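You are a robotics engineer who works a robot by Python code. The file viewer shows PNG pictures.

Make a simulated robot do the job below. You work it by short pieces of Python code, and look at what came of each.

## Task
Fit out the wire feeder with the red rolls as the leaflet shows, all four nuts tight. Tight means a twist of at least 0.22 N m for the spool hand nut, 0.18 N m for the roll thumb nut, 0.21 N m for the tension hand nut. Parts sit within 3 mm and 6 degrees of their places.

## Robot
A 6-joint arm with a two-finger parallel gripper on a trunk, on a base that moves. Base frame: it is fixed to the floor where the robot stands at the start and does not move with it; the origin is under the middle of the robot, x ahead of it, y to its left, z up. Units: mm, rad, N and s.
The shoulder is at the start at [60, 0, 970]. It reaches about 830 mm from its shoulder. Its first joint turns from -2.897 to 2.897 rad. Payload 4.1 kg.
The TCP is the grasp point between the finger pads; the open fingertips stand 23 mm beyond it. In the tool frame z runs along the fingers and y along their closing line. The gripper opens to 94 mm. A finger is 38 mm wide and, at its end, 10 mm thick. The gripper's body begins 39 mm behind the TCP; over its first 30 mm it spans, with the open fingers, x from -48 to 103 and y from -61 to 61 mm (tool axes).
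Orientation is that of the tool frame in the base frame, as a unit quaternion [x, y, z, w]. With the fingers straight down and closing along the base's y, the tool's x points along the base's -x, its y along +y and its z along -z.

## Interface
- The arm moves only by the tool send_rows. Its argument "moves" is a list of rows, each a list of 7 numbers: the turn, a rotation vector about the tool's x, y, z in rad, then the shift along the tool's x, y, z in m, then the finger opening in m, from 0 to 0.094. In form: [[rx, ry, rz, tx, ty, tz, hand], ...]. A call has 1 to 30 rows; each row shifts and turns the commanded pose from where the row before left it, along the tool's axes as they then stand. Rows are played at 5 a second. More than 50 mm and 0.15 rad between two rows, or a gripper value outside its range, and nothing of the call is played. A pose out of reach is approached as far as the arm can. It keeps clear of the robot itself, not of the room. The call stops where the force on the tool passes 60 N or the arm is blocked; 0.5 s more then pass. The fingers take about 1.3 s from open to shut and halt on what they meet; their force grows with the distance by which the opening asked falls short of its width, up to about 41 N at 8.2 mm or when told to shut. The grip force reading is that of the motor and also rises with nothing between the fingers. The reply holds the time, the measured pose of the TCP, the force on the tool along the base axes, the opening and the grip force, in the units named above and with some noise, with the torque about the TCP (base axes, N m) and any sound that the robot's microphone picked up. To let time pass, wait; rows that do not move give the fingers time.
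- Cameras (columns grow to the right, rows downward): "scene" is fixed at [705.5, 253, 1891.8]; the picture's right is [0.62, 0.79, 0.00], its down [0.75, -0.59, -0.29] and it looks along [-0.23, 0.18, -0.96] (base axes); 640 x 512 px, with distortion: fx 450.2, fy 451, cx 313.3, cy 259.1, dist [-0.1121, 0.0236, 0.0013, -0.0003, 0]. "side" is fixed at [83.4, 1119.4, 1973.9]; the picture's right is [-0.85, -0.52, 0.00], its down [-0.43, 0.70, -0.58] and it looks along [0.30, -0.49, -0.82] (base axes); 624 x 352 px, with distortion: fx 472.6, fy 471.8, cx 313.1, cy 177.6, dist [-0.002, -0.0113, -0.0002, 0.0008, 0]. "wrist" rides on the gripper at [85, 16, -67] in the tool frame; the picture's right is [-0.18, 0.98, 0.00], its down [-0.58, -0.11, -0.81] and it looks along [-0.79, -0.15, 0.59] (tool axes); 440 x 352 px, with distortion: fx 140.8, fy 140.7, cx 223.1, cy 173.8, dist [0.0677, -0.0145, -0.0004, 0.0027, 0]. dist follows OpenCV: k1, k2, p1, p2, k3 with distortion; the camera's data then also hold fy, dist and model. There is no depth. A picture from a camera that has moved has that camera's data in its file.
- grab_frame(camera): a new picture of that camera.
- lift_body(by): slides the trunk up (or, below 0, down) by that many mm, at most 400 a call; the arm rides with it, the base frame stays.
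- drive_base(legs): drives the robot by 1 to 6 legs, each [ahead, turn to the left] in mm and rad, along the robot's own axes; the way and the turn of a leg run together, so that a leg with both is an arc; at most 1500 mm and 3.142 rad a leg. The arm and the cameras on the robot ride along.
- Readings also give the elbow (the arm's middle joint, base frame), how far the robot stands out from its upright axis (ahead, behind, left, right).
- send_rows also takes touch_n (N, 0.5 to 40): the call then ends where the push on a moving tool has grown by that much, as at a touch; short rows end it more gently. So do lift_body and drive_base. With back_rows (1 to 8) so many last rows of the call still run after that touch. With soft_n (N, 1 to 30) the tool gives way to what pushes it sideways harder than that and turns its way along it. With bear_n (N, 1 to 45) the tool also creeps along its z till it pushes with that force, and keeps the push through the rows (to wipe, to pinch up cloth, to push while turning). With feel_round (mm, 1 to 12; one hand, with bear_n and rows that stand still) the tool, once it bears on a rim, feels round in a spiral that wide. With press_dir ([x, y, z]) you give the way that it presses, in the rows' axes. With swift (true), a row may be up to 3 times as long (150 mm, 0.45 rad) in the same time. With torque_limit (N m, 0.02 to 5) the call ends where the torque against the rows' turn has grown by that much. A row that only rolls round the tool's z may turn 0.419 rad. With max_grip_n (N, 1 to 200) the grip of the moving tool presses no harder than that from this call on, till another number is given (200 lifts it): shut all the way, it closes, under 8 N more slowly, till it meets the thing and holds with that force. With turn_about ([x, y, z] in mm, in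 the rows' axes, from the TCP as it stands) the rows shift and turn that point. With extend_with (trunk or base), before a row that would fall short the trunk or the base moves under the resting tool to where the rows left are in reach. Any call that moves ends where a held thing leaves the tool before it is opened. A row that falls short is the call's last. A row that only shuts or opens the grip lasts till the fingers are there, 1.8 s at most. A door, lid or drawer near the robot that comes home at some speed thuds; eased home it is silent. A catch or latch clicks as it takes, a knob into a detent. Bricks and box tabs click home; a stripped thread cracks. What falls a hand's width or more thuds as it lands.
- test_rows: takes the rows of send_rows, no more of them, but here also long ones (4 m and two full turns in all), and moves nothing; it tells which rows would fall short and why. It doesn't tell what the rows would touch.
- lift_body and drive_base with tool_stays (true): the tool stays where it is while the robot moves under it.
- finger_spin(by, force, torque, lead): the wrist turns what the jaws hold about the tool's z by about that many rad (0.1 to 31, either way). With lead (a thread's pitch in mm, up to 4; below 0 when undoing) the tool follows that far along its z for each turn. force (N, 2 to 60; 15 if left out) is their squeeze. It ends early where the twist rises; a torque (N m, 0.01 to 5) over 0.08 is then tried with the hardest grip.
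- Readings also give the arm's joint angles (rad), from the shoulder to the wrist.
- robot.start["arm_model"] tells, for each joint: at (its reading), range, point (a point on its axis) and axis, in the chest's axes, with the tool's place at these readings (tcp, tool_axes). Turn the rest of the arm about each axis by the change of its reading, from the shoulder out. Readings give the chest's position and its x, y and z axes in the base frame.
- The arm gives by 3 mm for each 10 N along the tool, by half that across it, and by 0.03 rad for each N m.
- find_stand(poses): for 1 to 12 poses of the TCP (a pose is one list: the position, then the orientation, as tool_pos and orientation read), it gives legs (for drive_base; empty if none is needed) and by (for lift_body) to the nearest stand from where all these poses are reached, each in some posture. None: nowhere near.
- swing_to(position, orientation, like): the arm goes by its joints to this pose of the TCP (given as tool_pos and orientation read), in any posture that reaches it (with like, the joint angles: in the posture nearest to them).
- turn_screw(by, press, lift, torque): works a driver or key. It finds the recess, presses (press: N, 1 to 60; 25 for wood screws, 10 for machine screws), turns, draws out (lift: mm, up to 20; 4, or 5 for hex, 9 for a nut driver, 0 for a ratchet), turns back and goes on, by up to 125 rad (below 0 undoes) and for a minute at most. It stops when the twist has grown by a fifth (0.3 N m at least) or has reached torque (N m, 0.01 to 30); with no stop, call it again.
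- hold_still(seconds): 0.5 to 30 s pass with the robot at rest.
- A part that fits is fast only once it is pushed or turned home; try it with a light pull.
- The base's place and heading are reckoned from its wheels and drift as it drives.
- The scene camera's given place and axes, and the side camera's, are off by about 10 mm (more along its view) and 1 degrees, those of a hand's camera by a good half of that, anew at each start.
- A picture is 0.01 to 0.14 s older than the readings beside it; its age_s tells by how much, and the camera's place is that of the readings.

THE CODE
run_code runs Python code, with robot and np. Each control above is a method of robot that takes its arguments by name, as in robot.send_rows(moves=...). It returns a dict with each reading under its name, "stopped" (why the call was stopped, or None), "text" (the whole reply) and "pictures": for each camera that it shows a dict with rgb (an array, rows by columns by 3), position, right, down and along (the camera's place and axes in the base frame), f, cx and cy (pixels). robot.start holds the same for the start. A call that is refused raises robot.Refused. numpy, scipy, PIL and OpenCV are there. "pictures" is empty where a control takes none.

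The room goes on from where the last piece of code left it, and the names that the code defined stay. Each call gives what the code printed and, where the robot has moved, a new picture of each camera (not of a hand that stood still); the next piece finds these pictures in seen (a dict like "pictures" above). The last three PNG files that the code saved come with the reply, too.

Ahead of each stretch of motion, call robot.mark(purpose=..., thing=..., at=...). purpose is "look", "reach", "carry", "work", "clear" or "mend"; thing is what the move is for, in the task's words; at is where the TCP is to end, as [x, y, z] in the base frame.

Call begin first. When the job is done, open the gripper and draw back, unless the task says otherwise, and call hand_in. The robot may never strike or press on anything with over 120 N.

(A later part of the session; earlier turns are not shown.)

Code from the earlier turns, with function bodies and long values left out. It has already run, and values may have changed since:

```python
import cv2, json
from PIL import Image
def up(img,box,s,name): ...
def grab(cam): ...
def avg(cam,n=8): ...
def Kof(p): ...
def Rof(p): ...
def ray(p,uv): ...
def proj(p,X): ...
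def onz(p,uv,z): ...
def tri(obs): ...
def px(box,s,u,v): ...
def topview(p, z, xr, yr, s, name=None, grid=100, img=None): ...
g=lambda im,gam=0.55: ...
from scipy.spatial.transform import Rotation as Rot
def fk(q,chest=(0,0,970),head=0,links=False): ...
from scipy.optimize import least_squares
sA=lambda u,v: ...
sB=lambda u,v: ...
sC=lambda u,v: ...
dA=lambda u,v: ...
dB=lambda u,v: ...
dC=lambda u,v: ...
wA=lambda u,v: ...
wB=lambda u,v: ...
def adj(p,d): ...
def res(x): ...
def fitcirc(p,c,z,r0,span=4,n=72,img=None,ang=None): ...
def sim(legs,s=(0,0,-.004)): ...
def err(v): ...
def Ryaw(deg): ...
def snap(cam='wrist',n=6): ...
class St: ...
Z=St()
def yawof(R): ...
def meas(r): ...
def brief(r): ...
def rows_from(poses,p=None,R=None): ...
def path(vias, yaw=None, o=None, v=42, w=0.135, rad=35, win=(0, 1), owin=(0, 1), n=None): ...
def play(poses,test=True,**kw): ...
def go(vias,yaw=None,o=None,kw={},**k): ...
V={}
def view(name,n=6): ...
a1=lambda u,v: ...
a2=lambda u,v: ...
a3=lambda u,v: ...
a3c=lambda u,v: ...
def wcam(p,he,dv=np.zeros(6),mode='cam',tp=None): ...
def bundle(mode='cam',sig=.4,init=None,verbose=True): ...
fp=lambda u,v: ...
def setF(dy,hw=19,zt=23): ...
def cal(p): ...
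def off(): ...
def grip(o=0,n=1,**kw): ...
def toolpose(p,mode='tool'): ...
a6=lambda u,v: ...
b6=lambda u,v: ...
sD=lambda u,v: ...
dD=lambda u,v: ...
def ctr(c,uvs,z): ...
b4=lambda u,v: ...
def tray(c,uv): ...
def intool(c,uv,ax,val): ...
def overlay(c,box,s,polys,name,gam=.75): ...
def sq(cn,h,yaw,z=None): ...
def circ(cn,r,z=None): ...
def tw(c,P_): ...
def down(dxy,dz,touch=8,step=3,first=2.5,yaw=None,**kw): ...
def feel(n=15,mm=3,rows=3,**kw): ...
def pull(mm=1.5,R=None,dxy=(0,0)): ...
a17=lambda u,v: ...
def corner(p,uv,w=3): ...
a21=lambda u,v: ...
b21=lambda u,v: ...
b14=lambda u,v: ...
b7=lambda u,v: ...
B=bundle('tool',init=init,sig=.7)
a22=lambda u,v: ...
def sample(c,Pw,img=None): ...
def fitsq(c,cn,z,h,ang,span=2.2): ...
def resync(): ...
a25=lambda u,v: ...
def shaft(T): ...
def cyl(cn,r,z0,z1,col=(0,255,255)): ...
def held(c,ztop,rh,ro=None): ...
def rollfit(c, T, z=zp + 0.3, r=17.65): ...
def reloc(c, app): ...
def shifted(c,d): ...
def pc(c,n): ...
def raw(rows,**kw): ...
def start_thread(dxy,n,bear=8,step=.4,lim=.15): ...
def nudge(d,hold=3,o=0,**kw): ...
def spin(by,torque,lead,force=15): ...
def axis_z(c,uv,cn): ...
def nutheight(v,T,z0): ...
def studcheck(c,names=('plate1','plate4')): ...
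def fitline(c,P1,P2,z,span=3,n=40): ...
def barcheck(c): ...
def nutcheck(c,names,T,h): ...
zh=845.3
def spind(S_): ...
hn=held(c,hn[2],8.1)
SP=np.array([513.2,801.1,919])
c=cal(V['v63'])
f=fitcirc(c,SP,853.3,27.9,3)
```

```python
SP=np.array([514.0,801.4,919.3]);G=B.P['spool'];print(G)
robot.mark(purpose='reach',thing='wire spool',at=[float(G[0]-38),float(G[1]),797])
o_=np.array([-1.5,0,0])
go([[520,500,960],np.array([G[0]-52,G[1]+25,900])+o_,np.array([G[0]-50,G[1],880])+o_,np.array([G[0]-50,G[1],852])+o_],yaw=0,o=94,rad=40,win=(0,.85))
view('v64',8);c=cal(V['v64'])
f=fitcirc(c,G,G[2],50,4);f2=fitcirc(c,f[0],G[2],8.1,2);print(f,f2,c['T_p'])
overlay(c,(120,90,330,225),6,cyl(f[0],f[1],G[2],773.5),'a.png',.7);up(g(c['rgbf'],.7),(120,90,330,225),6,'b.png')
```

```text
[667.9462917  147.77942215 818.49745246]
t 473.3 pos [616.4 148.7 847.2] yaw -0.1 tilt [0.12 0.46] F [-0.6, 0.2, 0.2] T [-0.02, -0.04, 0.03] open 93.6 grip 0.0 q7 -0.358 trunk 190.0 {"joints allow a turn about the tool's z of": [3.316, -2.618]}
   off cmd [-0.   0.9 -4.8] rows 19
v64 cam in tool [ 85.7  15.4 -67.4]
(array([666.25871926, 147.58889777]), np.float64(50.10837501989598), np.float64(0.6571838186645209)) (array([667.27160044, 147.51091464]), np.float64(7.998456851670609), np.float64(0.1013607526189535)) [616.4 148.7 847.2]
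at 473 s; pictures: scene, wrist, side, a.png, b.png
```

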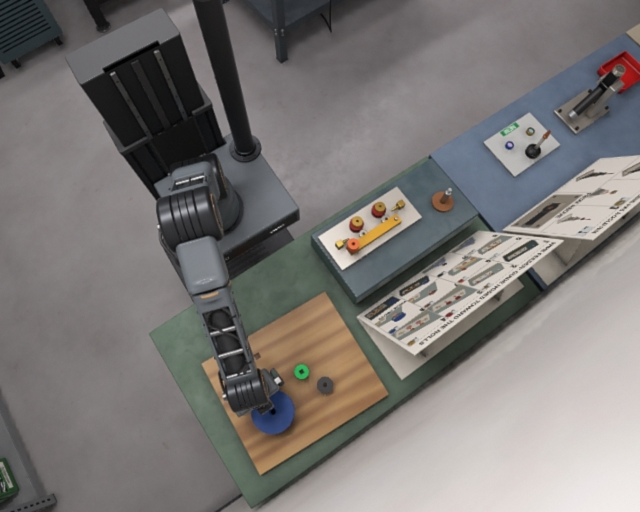

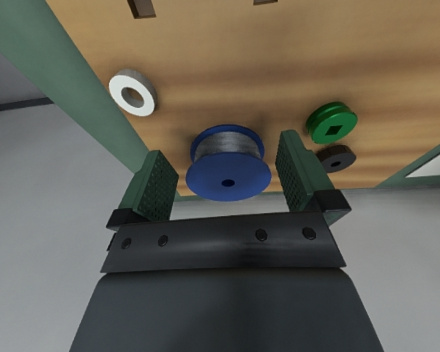

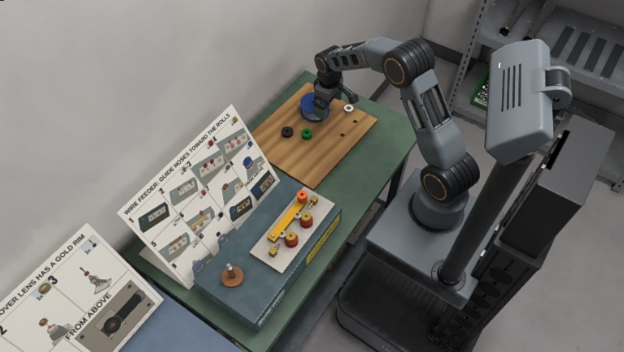

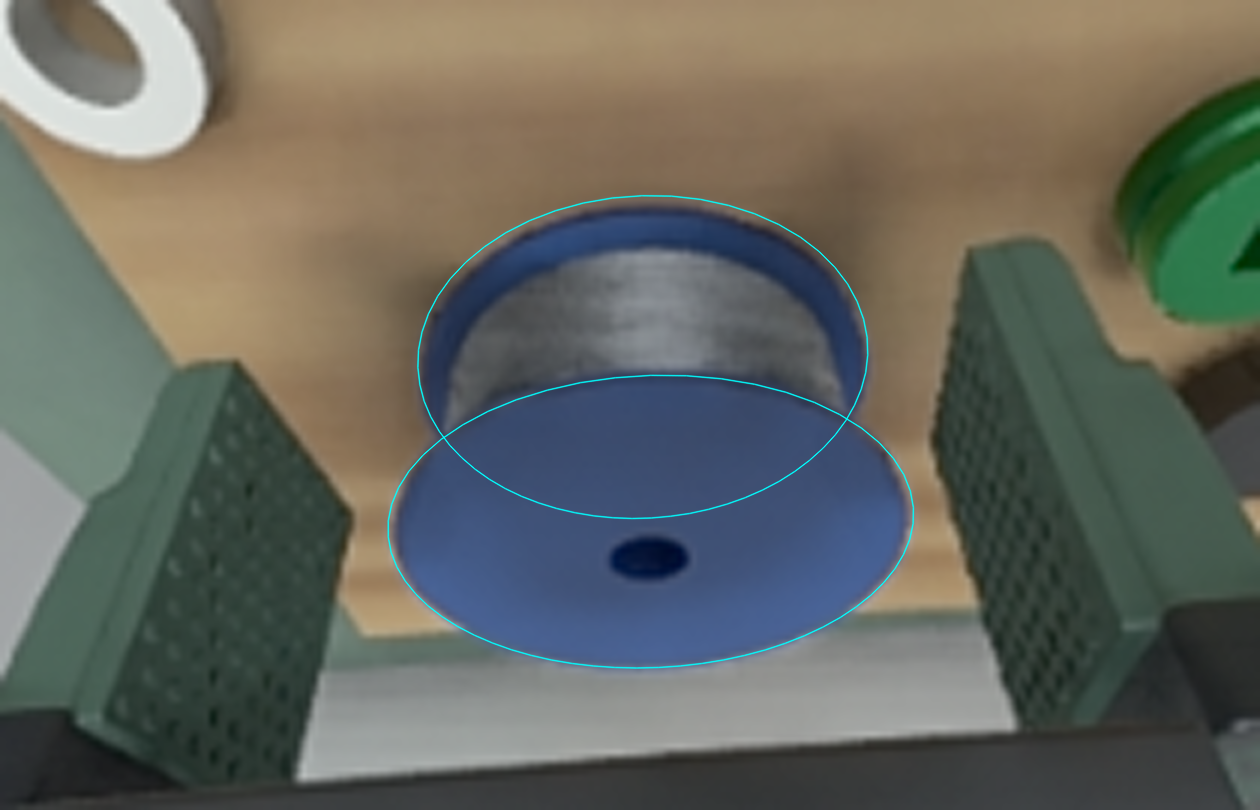

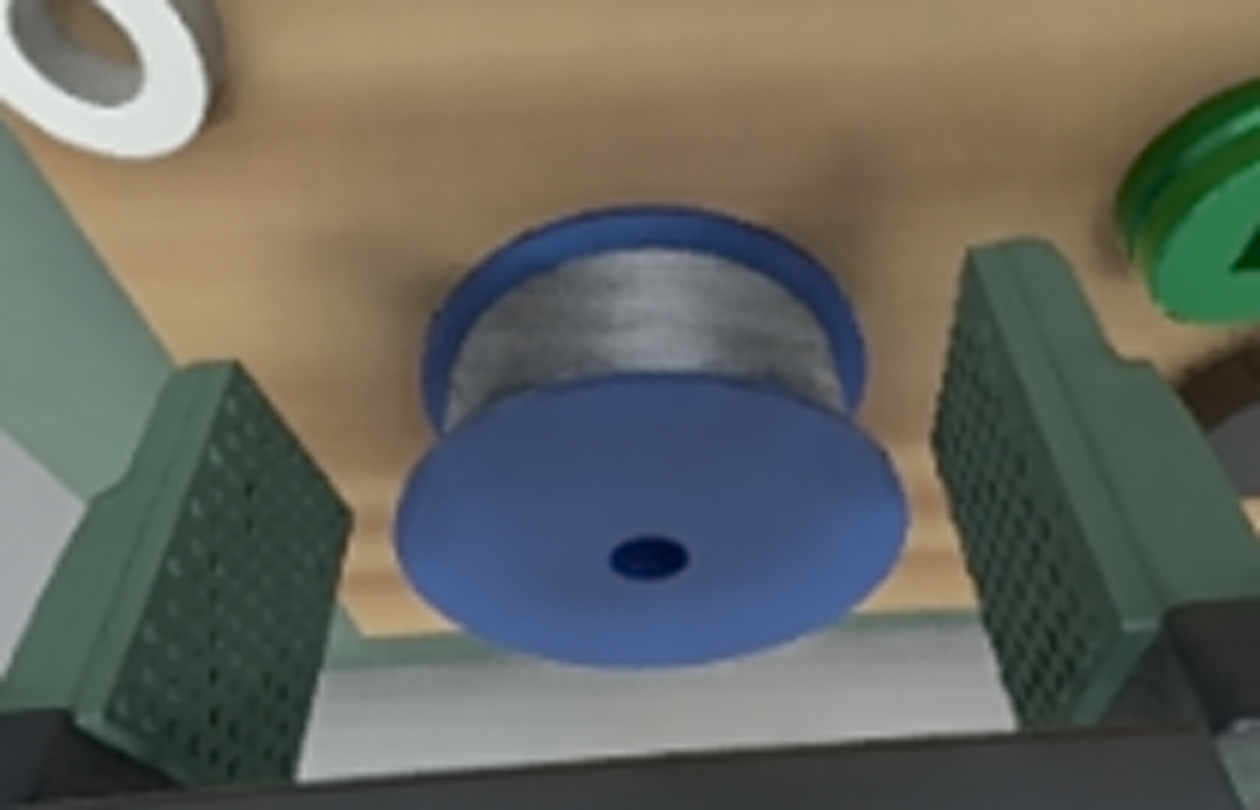

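```python
def boardloc(c):
    app=[]
    for n,r_ in(('white',8.1),('black',5.2)):
        f=fitcirc(c,B.P[n],B.P[n][2],r_,2.5);app.append((B.P[n],f[0]));print(n,f[0].round(1),round(f[1],2),round(f[2],2))
    f=fitsq(c,B.P['green'],B.P['green'][2],5.25,GA,span=3);app.append((B.P['green'],f[0]));print(f)
    d,e=reloc(c,app);print('d',d.round(2),e);return shifted(c,d)
c2_=cal(V['v31']);GA=min(((fitsq(c2_,B.P['green'],B.P['green'][2],5.25,a)) for a in(-30,-15,0,15,30,45)),key=lambda f:f[3])[1]
c2=boardloc(c)
def arcfit(c,cn,z,r,ang,span=3):
    return fitcirc(c,cn,z,r,span,ang=np.radians(ang))
f2=fitcirc(c2,G,G[2],8.1,2.5);print('hole',f2)
print('top',arcfit(c2,f2[0],G[2],49.5,np.linspace(-115,115,60)))
for v in('v3','v4','v15'):
    cc=cal(V[v]);a=np.degrees(np.arctan2(*(G-cc['position'])[[1,0]]))
    if v!='v15': print(v,fitcirc(cc,G,G[2],8.1,3),fitcirc(cc,G,G[2],49.5,3))
print('scene',fitcirc(B.c['S'],G,G[2],49.5,4))
cn=f2[0]
overlay(c2,(180,115,280,210),12,[(circ(cn,49.5,G[2]),(0,255,255)),(circ(cn,49.5,773.5),(0,255,255)),(circ(cn,49.5,776.3),(255,255,0)),(circ(cn,42,776.3),(255,0,0))],'a.png',.7);print(c2['T_p'])
```

```text
white [572.8  82.8] 8.12 0.08
black [692.8 282.7] 5.09 0.1
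(array([633.63, 256.11]), np.float64(83.1), np.float64(10.44), np.float64(0.1))
d [-0.23 -0.43 -0.05] [ 0.11  0.02  0.18  0.01 -0.3  -0.03 -0.01]
hole (array([666.97361609, 147.09136456]), np.float64(7.998097996584326), np.float64(0.10515382121612404))
top (array([667.12801364, 147.09003358]), np.float64(49.42362037045141), np.float64(0.1961226216862002))
v3 (array([666.84270261, 148.553747  ]), np.float64(8.003721928622229), np.float64(0.10579716749111157)) (array([666.63972602, 148.3371429 ]), np.float64(49.49762232578908), np.float64(0.3497823452508726))
v4 (array([668.83532728, 146.61050761]), np.float64(8.126434331431888), np.float64(0.22169887634383567)) (array([668.65034733, 146.39229412]), np.float64(49.86379046833368), np.float64(0.6009167614186239))
scene (array([668.16830385, 146.95146567]), np.float64(49.969200073495514), np.float64(0.11301026011054205))
[616.17175869 148.27294088 847.14831281]
at 473 s; pictures: a.png
```

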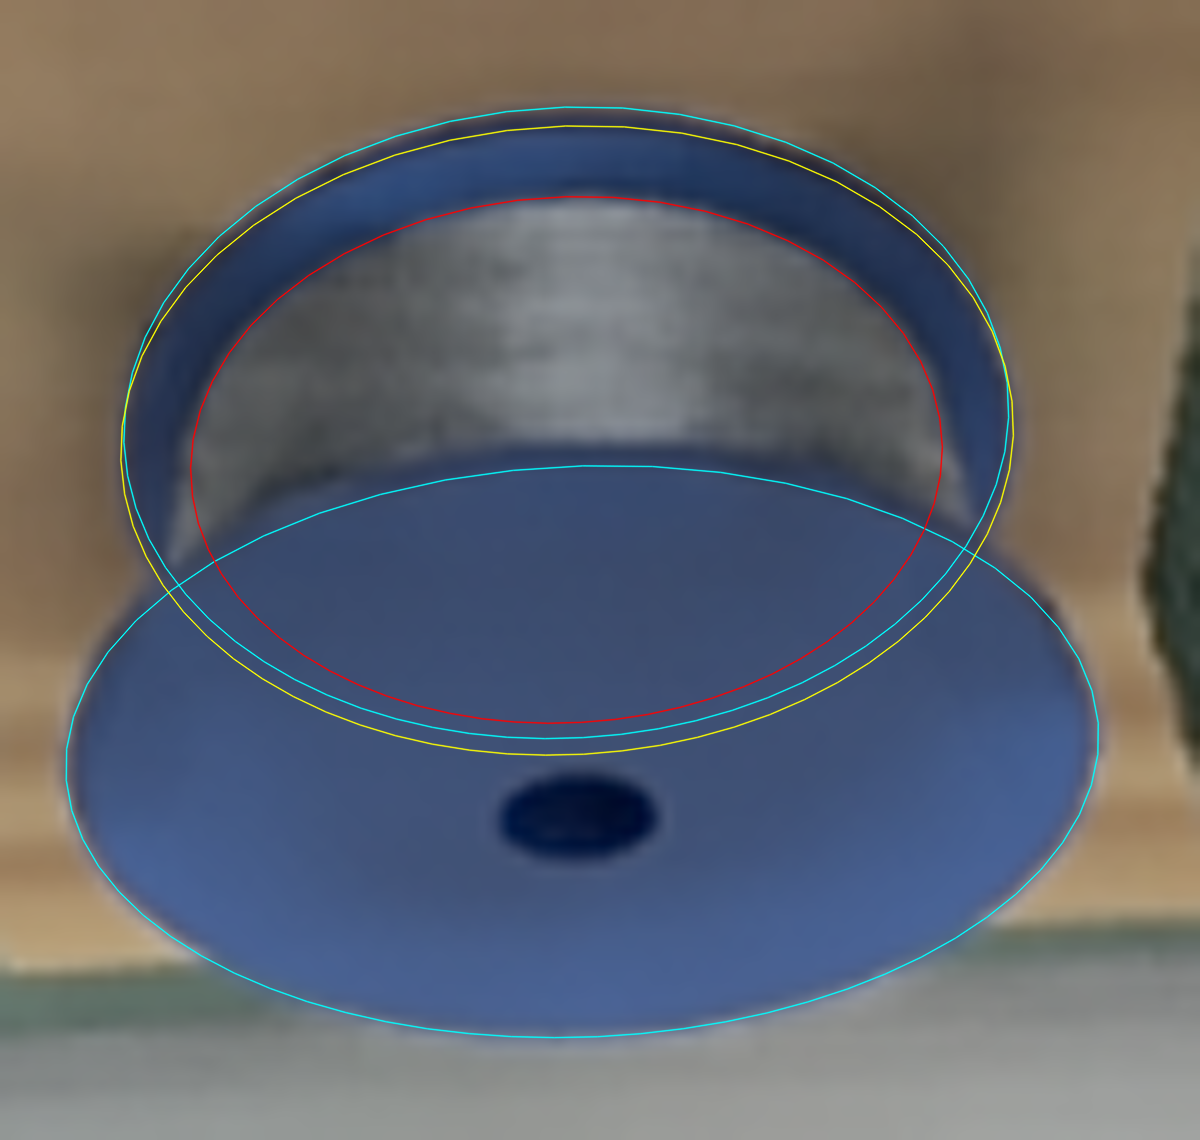

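```python
Rn=Rot.from_rotvec([-.004,.001,0]).as_matrix()@Z.R
p1=Z.p+[2,-1.2,0]
poses=[(p1-[0,0,h],Rn,94) for h in(5,10,15,20,25,30,35,40,43.5,46,47.5,49,50.5,52,53.5,55)]
r=play(poses,touch_n=3)
view('v65',8);c=cal(V['v65']);c2=boardloc(c);print(c2['T_p'])
up(g(c['rgbf'],.7),(120,90,330,225),6,'b.png')
```

```text
t 477.2 pos [619.8 144.7 796.9] yaw -0.1 tilt [-0.23 -0.11] F [0.5, -0.4, -0.7] T [0.02, -0.02, 0.0] open 93.6 grip 0.1 q7 -0.353 trunk 190.0 {'stopped': "stopped in row 16: the force on the tool changed by as much as was asked; the commanded pose now lies on the row's line, as far along as the tool got", "joints allow a turn about the tool's z of": [3.316, -2.618], 'stopped in row 16': "the force on the tool changed by as much as was asked; the commanded pose now lies on the row's line, as far along as the tool got"}
   off cmd [0. 0. 0.] rows 16
v65 cam in tool [ 86.3  15.2 -67.6]
white [573.7  82.8] 8.12 0.08
black [692.7 281.9] 5.05 0.21
(array([633.76, 255.45]), np.float64(83.3), np.float64(10.46), np.float64(0.1))
d [-1.07 -0.17  0.3 ] [ 0.37 -0.1   0.12  0.06 -0.48  0.04  0.03]
[618.73183787 144.52998113 797.20261288]
at 477 s; pictures: scene, wrist, side, b.png
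```

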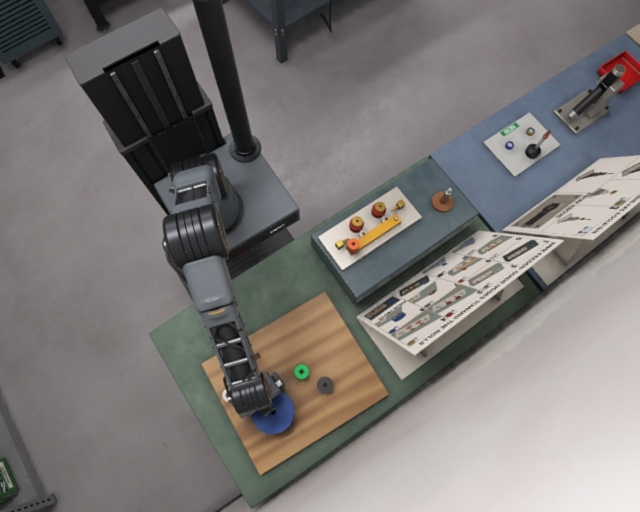

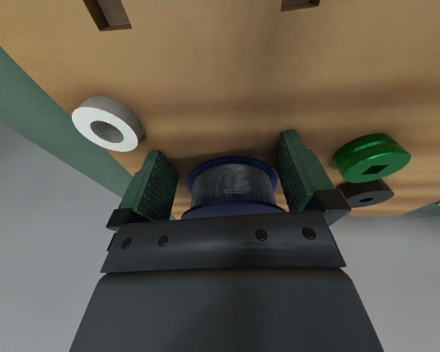

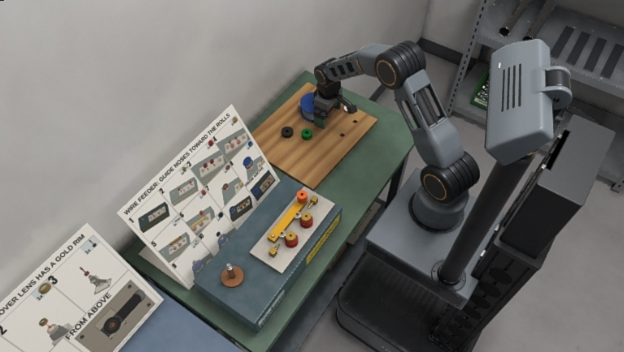

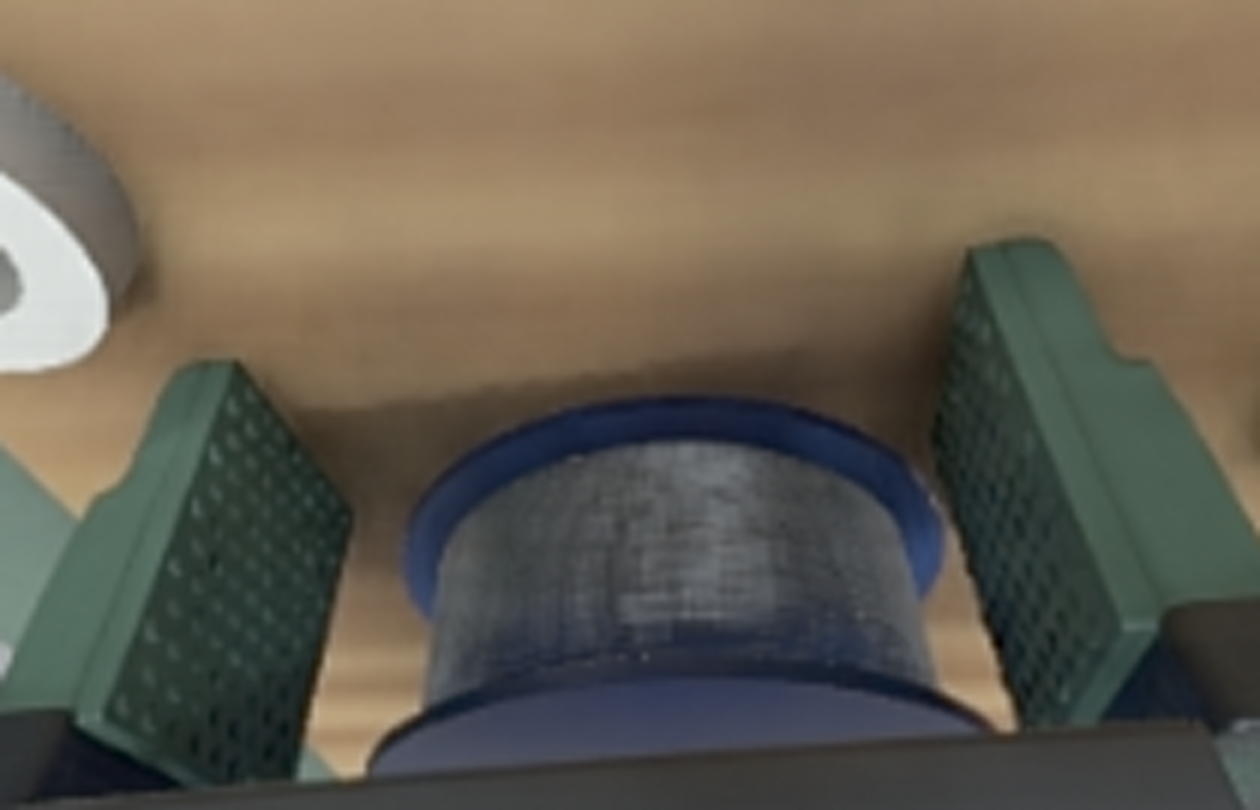

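```python
def spool_in_tool(c,x0=-45,zt=20.6,r=42,zlist=None):
    # foot of the winding and lower rim of the flange, fitted in the tool frame
    out=[]
    for z,rad in((zt,42.),(zt+2.9,49.6)):
        cn=np.array([x0,0.]);ang=np.linspace(-1.05,1.05,50)
        for it in range(4):
            rr=np.arange(rad-3,rad+3,.05);P2=cn+np.stack([np.outer(np.cos(ang),rr),np.outer(np.sin(ang),rr)],-1)
            v=sample(c,tw(c,np.concatenate([P2,np.full(P2.shape[:2]+(1,),z)],-1)));G_=np.linalg.norm(np.gradient(v,axis=1),axis=2)
            E=P2[np.arange(len(ang)),G_.argmax(1)];s=least_squares(lambda x:np.linalg.norm(E-x,axis=1)-rad,cn,loss='soft_l1',f_scale=.2);cn=s.x
        out.append(cn);print('  r',rad,cn.round(2),round(np.median(np.abs(s.fun)),2))
    return np.mean(out,0)
s_=spool_in_tool(c,-48.5)
dx=-s_[0]-36.3;dy=s_[1]
p0=Z.p.copy()
poses=[(p0+[dx*a,dy*b,.4],Z.R,94) for a,b in((.15,.5),(.4,1),(.65,1),(.8,1),(.92,1),(1,1),(1,1))]
r=play(poses,touch_n=5)
view('v66',8);c=cal(V['v66']);s_=spool_in_tool(c,-37)
up(g(c['rgbf'],.7),(120,90,330,225),6,'b.png')
```

```text
r 42.0 [-48.4   2.6] 0.2
  r 49.6 [-48.76   2.48] 0.14
t 478.7 pos [630.9 146.8 798.9] yaw -0.1 tilt [-0.23 -0.11] F [0.1, -0.5, -0.4] T [0.03, -0.03, 0.04] open 93.6 grip 0.0 q7 -0.34 trunk 190.0 {"joints allow a turn about the tool's z of": [3.316, -2.618]}
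   off cmd [-1.2 -0.4  1.6] rows 7
v66 cam in tool [ 85.1  14.9 -67.8]
  r 42.0 [-35.36   0.49] 0.16
  r 49.6 [-35.77   0.43] 0.14
at 479 s; pictures: scene, wrist, side, b.png
```

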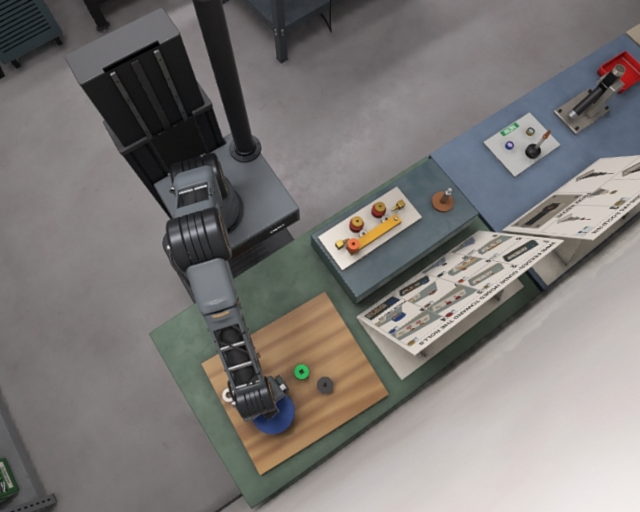

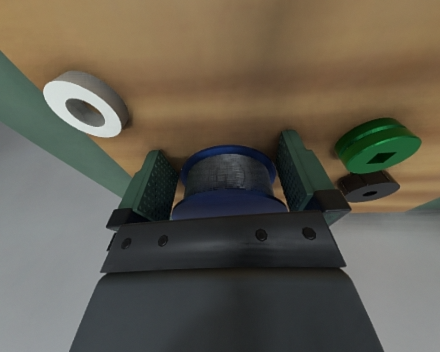

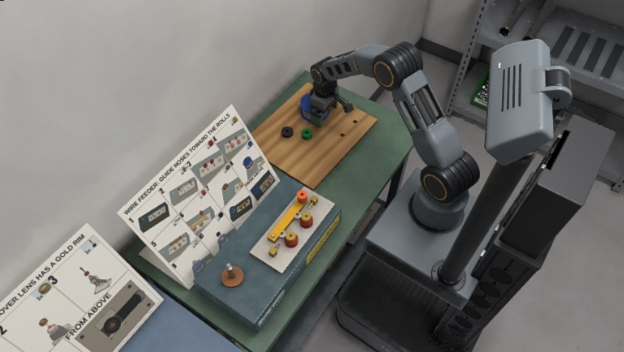

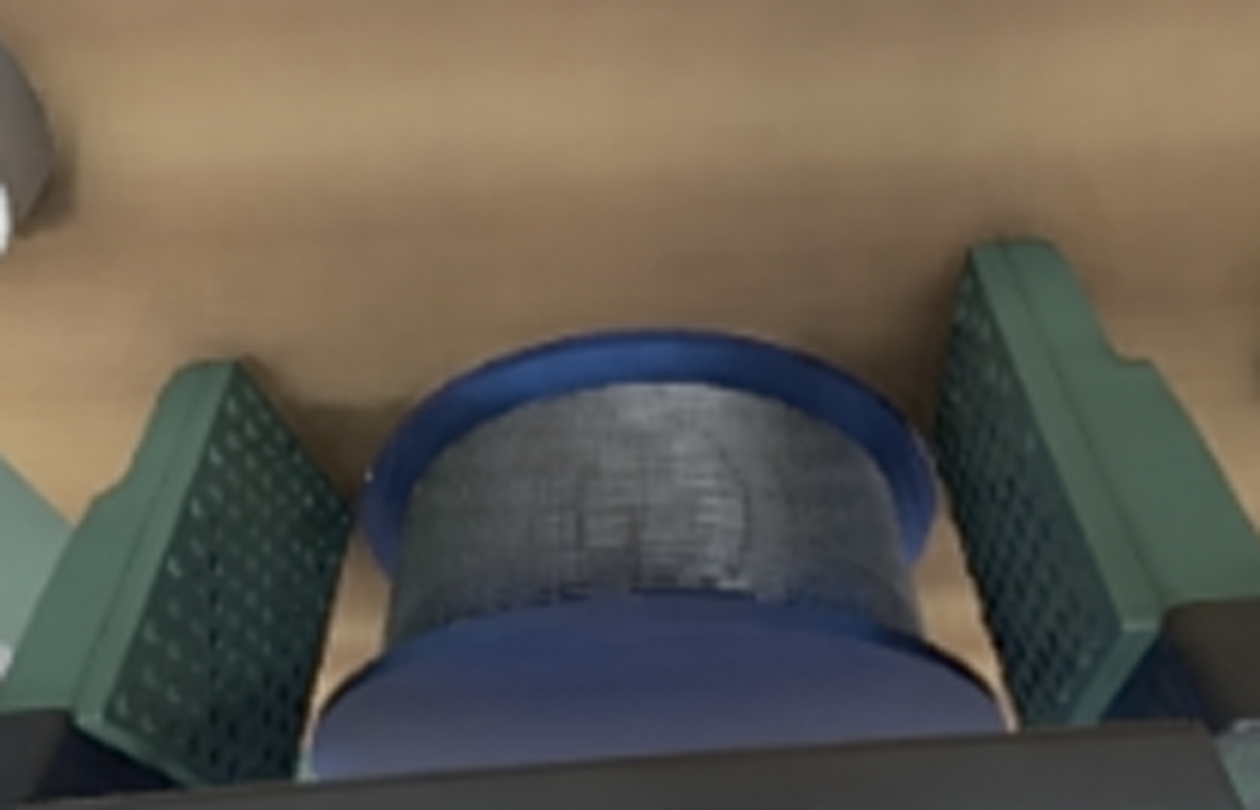

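```python
c2=boardloc(c);print(c2['T_p']);dzs=c2['T_p'][2]-797.2
s_=spool_in_tool(c,-37,zt=20.6+dzs)
up(g(c['rgbf'],.6),(160,155,200,225),12,'a.png');up(g(c['rgbf'],.6),(260,145,305,220),12,'b.png')
```

```text
white [573.2  81.8] 8.22 0.09
black [693.5 282.6] 5.19 0.21
(array([634.28, 255.96]), np.float64(85.7), np.float64(10.56), np.float64(0.11))
d [-0.41  0.2  -0.36] [ 0.19 -0.05  0.07  0.04 -0.26  0.01 -0.04]
[630.49259027 146.99697477 798.54453398]
  r 42.0 [-36.59   0.17] 0.25
  r 49.6 [-36.88   0.21] 0.1
at 479 s; pictures: a.png, b.png
```

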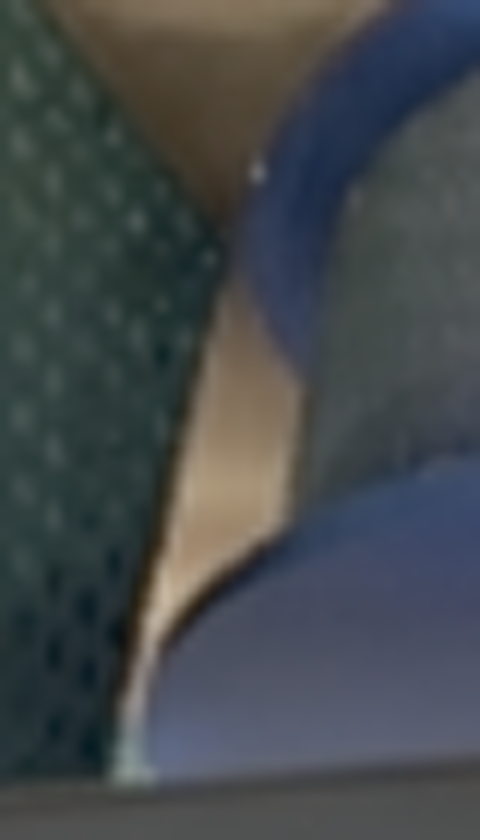

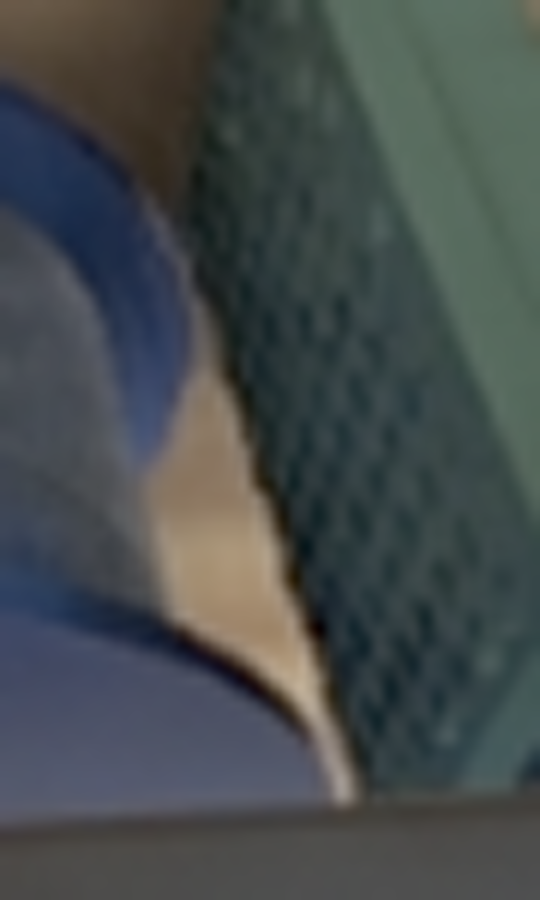

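```python
r=play([(Z.p+[1.3,.1,-1.0],Z.R,94),(Z.p+[2.5,.15,-1.3],Z.R,94)],test=False)
r=grip(0,2)
view('v67',8);c=cal(V['v67']);c2=boardloc(c);print(c2['T_p']);dzs=c2['T_p'][2]-797.2
s_=spool_in_tool(c,-36,zt=20.6+dzs)
up(g(c['rgbf'],.7),(120,90,330,225),6,'b.png')
```

```text
t 479.4 pos [633.3 147.6 797.5] yaw 0.1 tilt [-0.11 -0.11] F [-2.0, 1.6, 0.9] T [-0.01, -0.01, 0.16] open 93.8 grip 0.6 q7 -0.34 trunk 190.0 {"joints allow a turn about the tool's z of": [3.316, -2.618]}
   off cmd [-1.3  0.2  1.5] rows 2
t 481.5 pos [633.3 148.1 797.7] yaw -0.3 tilt [ 0.11 -0.11] F [-0.1, 0.4, 0.0] T [-0.04, -0.03, -0.01] open 15.2 grip 0.0 q7 -0.333 trunk 190.0 {'stopped': 'stopped in row 2: the held thing left the tool; the commanded pose is now the measured one', 'mean force': [-1.93, 0.02, 1.0], "joints allow a turn about the tool's z of": [3.316, -2.618], 'stopped in row 2': 'the held thing left the tool; the commanded pose is now the measured one'}
   off cmd [0. 0. 0.] rows 2
v67 cam in tool [ 84.3  13.7 -68.1]
white [572.8  83.8] 8.14 0.1
black [692.9 283.3] 5.17 0.17
(array([633.3, 256.6]), np.float64(84.1), np.float64(10.54), np.float64(0.12))
d [-0.32 -1.21  0.08] [ 0.12  0.11  0.44  0.06 -0.56 -0.17  0.01]
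[632.97508555 146.88775215 797.78103186]
  r 42.0 [-40.    0.5] 1.2
  r 49.6 [-33.6   -0.41] 1.67
at 482 s; pictures: scene, wrist, side, b.png
```

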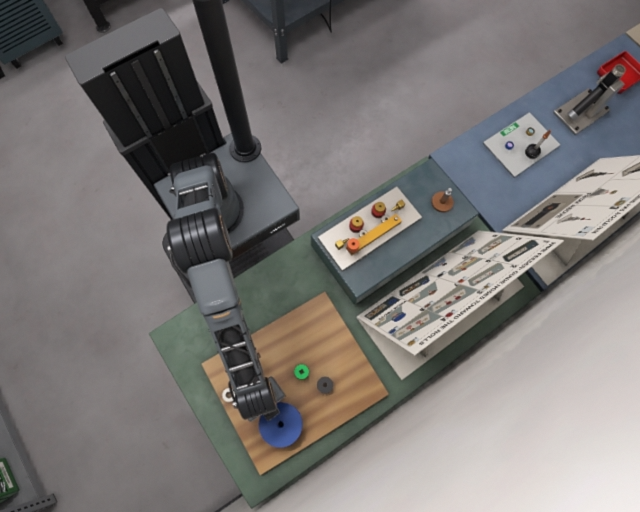

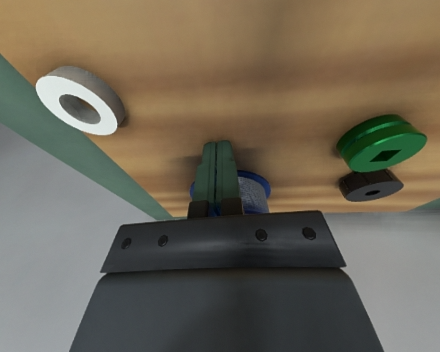

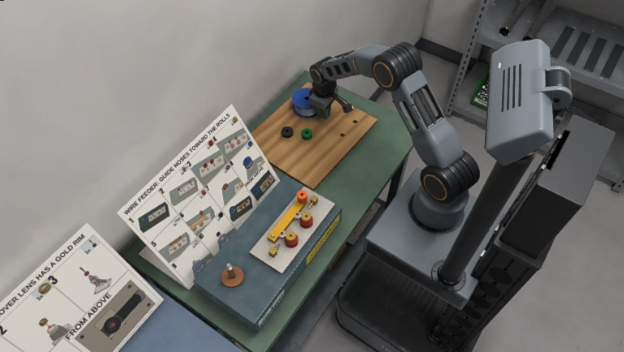

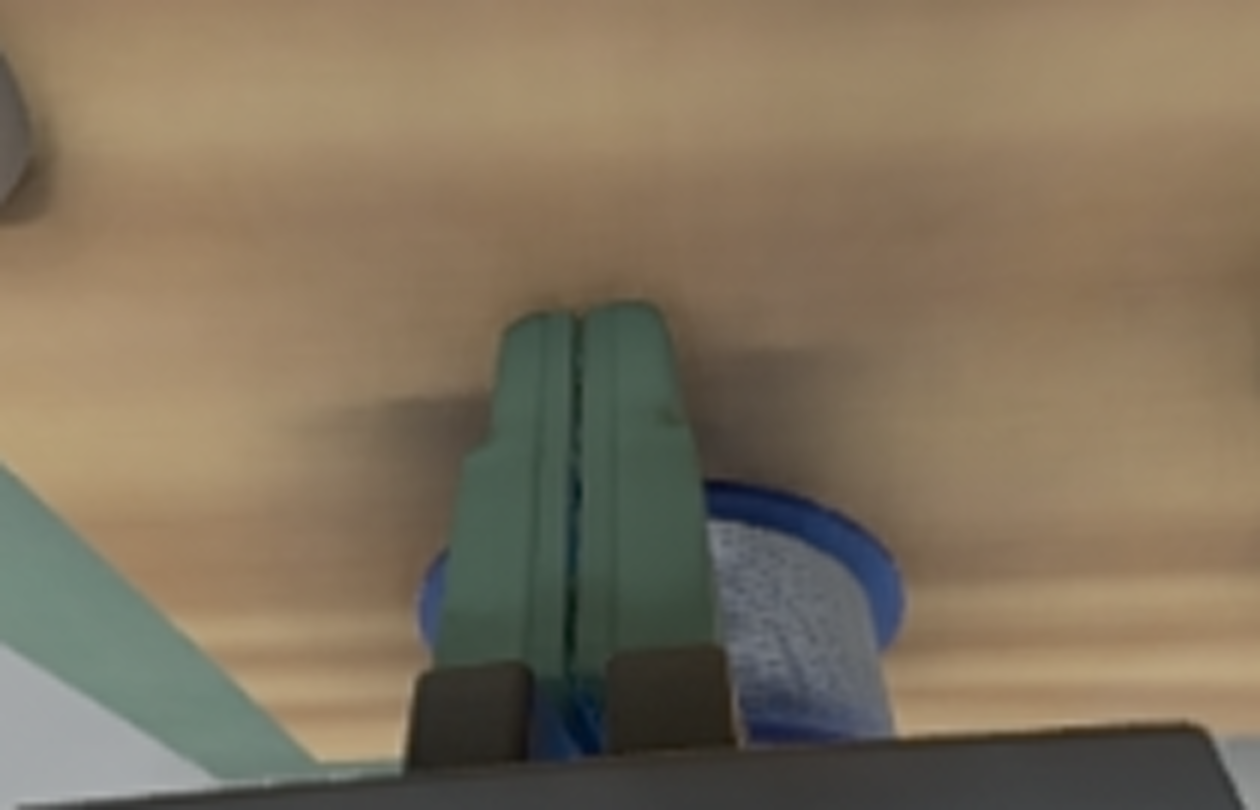

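```python
S5=snap('scene',8);Sc=dict(B.c['S']);Sc['rgbf']=S5['rgbf'];Sc['rgb']=S5['rgb']
f=fitcirc(Sc,(702,147),818.5,8.1,4);print(f,fitcirc(Sc,f[0],818.5,50,3,ang=np.radians(np.linspace(-120,120,60))))
print(Z.r['text'])
for n in('bd1','bd2','bd3','bd4','benchFR','benchBR'):print(n,B.P[n].round(1))
cc=cal(V['v58']);b1_,b2_=B.P['bd1'],B.P['bd2']
overlay(cc,(130,30,440,130),5,[(np.array([b1_+(b2_-b1_)*t-[0,0,h] for t in np.r_[np.linspace(.3,1,20),np.linspace(1,.3,20)]]),col) for h,col in((0,(0,255,255)),(10,(255,255,0)),(15,(255,0,0)),(20,(0,255,0)))],'a.png',.6)
up(g(S5['rgbf'],.8),(215,365,335,465),9,'b.png')
```

```text
(array([702.66240801, 146.11303743]), np.float64(6.45518092592551), np.float64(0.24197665340429797)) (array([702.31270663, 144.98499637]), np.float64(50.02362380881582), np.float64(0.1995901682410839))
time: 481.5
tool_pos: [633.3, 148.1, 797.7]
orientation: [0.003, 1.0, -0.001, 0.001]
wrist_force: [-0.1, 0.4, 0.0]
mean force: [-1.93, 0.02, 1.0]
ft_torque: [-0.04, -0.03, -0.01]
opening: 15.2
grip_force: 0.0
joint angles: [0.272, 0.733, 0.0, 1.587, -0.003, 0.822, -0.333]
elbow: [372.9, 236.9, 1176.7]
joints allow a turn about the tool's z of: [3.316, -2.618]
trunk travel left (down, up): [-400.0, 190.0]
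robot x, y, heading: [99.7, 324.8, -0.067]
stands out: [600.0, 262.0, 300.0, 268.0]
chest position: [97.2, 324.3, 969.7]
chest axes: [[0.9975, -0.0704, 0.0002], [0.0704, 0.9975, -0.0002], [-0.0002, 0.0002, 1.0]]
stopped in row 2: the held thing left the tool; the commanded pose is now the measured one
bd1 [468.1  67.8 773. ]
bd2 [506.6 424.7 773.1]
bd3 [766.3  36.6 773.1]
bd4 [803.5 392.9 773.1]
benchFR [319.2  -2.5 758.4]
benchBR [814.  -23.6 760. ]
at 482 s; pictures: a.png, b.png
```

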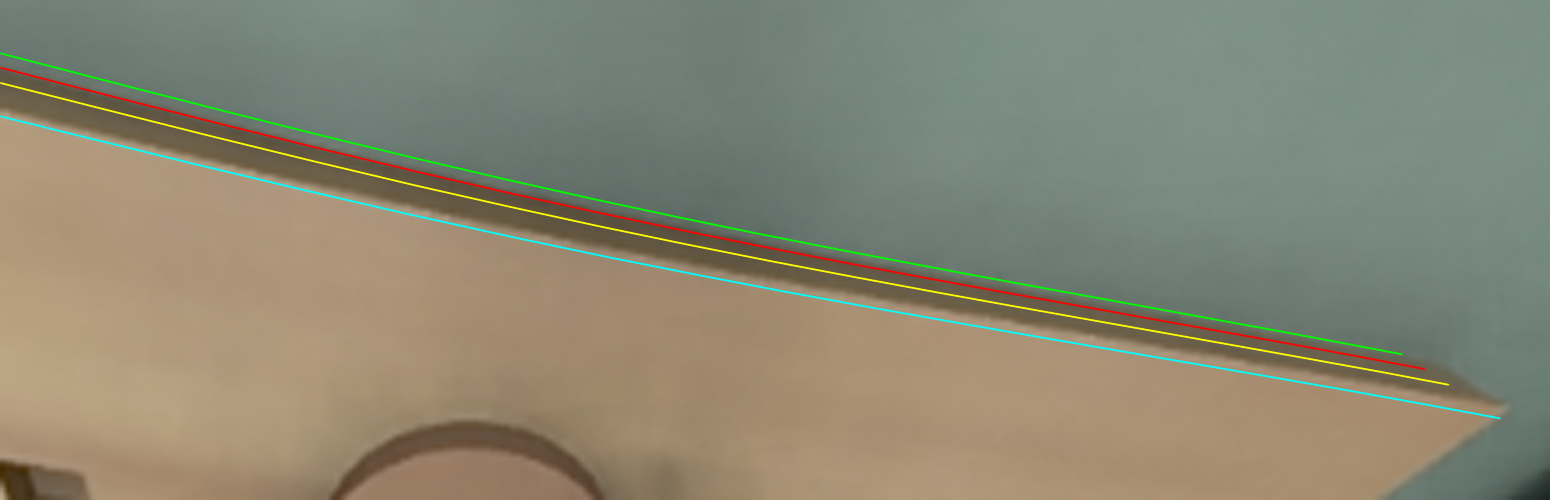

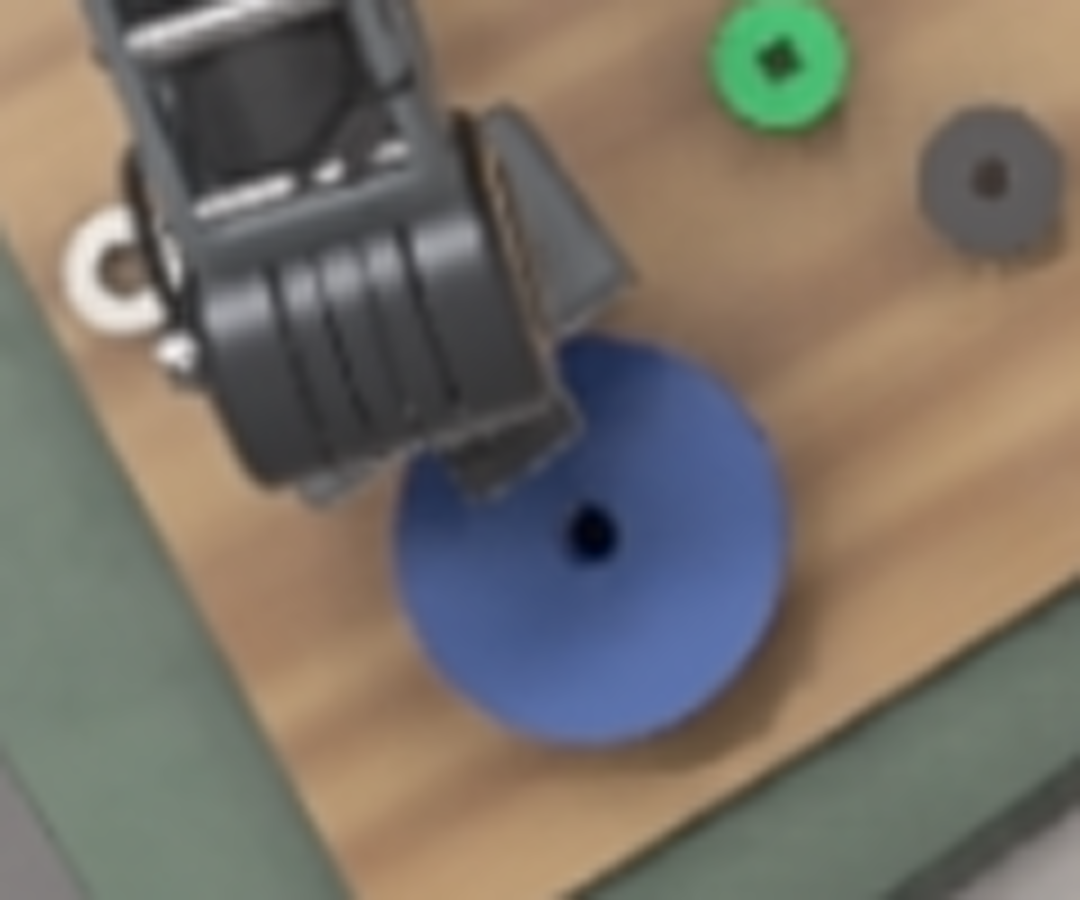

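```python
import inspect
s=snap('scene',8);d=snap('side',8);w=view('v68',8)
Image.fromarray(cv2.resize(g(s['rgbf'],.8),None,fx=2,fy=2,interpolation=cv2.INTER_CUBIC)).save('s.png')
Image.fromarray(cv2.resize(g(d['rgbf'],.8),None,fx=2,fy=2,interpolation=cv2.INTER_CUBIC)).save('d.png')
Image.fromarray(cv2.resize(g(w['rgbf'],.75),None,fx=3,fy=3,interpolation=cv2.INTER_CUBIC)).save('w.png')
print(list(V.keys()))
print([k for k in robot.start.keys()])
```

```text
v68 cam in tool [ 84.3  13.7 -68.1]
['v1', 'v2', 'v3', 'v0', 'v4', 'v5', 'v6', 'v7', 'v8', 'v9', 'v10', 'v11', 'v12', 'v13', 'v14', 'v15', 'v16', 'v17', 'v18', 'v19', 'v20', 'v21', 'v22', 'v23', 'v24', 'v25', 'v26', 'v27', 'v28', 'v29', 'v30', 'v31', 'v32', 'v33', 'v34', 'v35', 'v36', 'v37', 'v38', 'v39', 'v40', 'v41', 'v42', 'v43', 'v44', 'v45', 'v46', 'v47', 'v48', 'v49', 'v50', 'v51', 'v52', 'v53', 'v54', 'v55', 'v56', 'v57', 'v58', 'v59', 'v60', 'v61', 'v62', 'v63', 'v64', 'v65', 'v66', 'v67', 'v68']
['stopped', 'text', 'time', 'tool_pos', 'orientation', 'wrist_force', 'ft_torque', 'opening', 'grip_force', 'joint angles', 'elbow', 'trunk travel left (down, up)', 'robot x, y, heading', 'stands out', 'chest position', 'chest axes', 'pictures', 'arm_model']
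at 482 s; pictures: s.png, d.png, w.png
```

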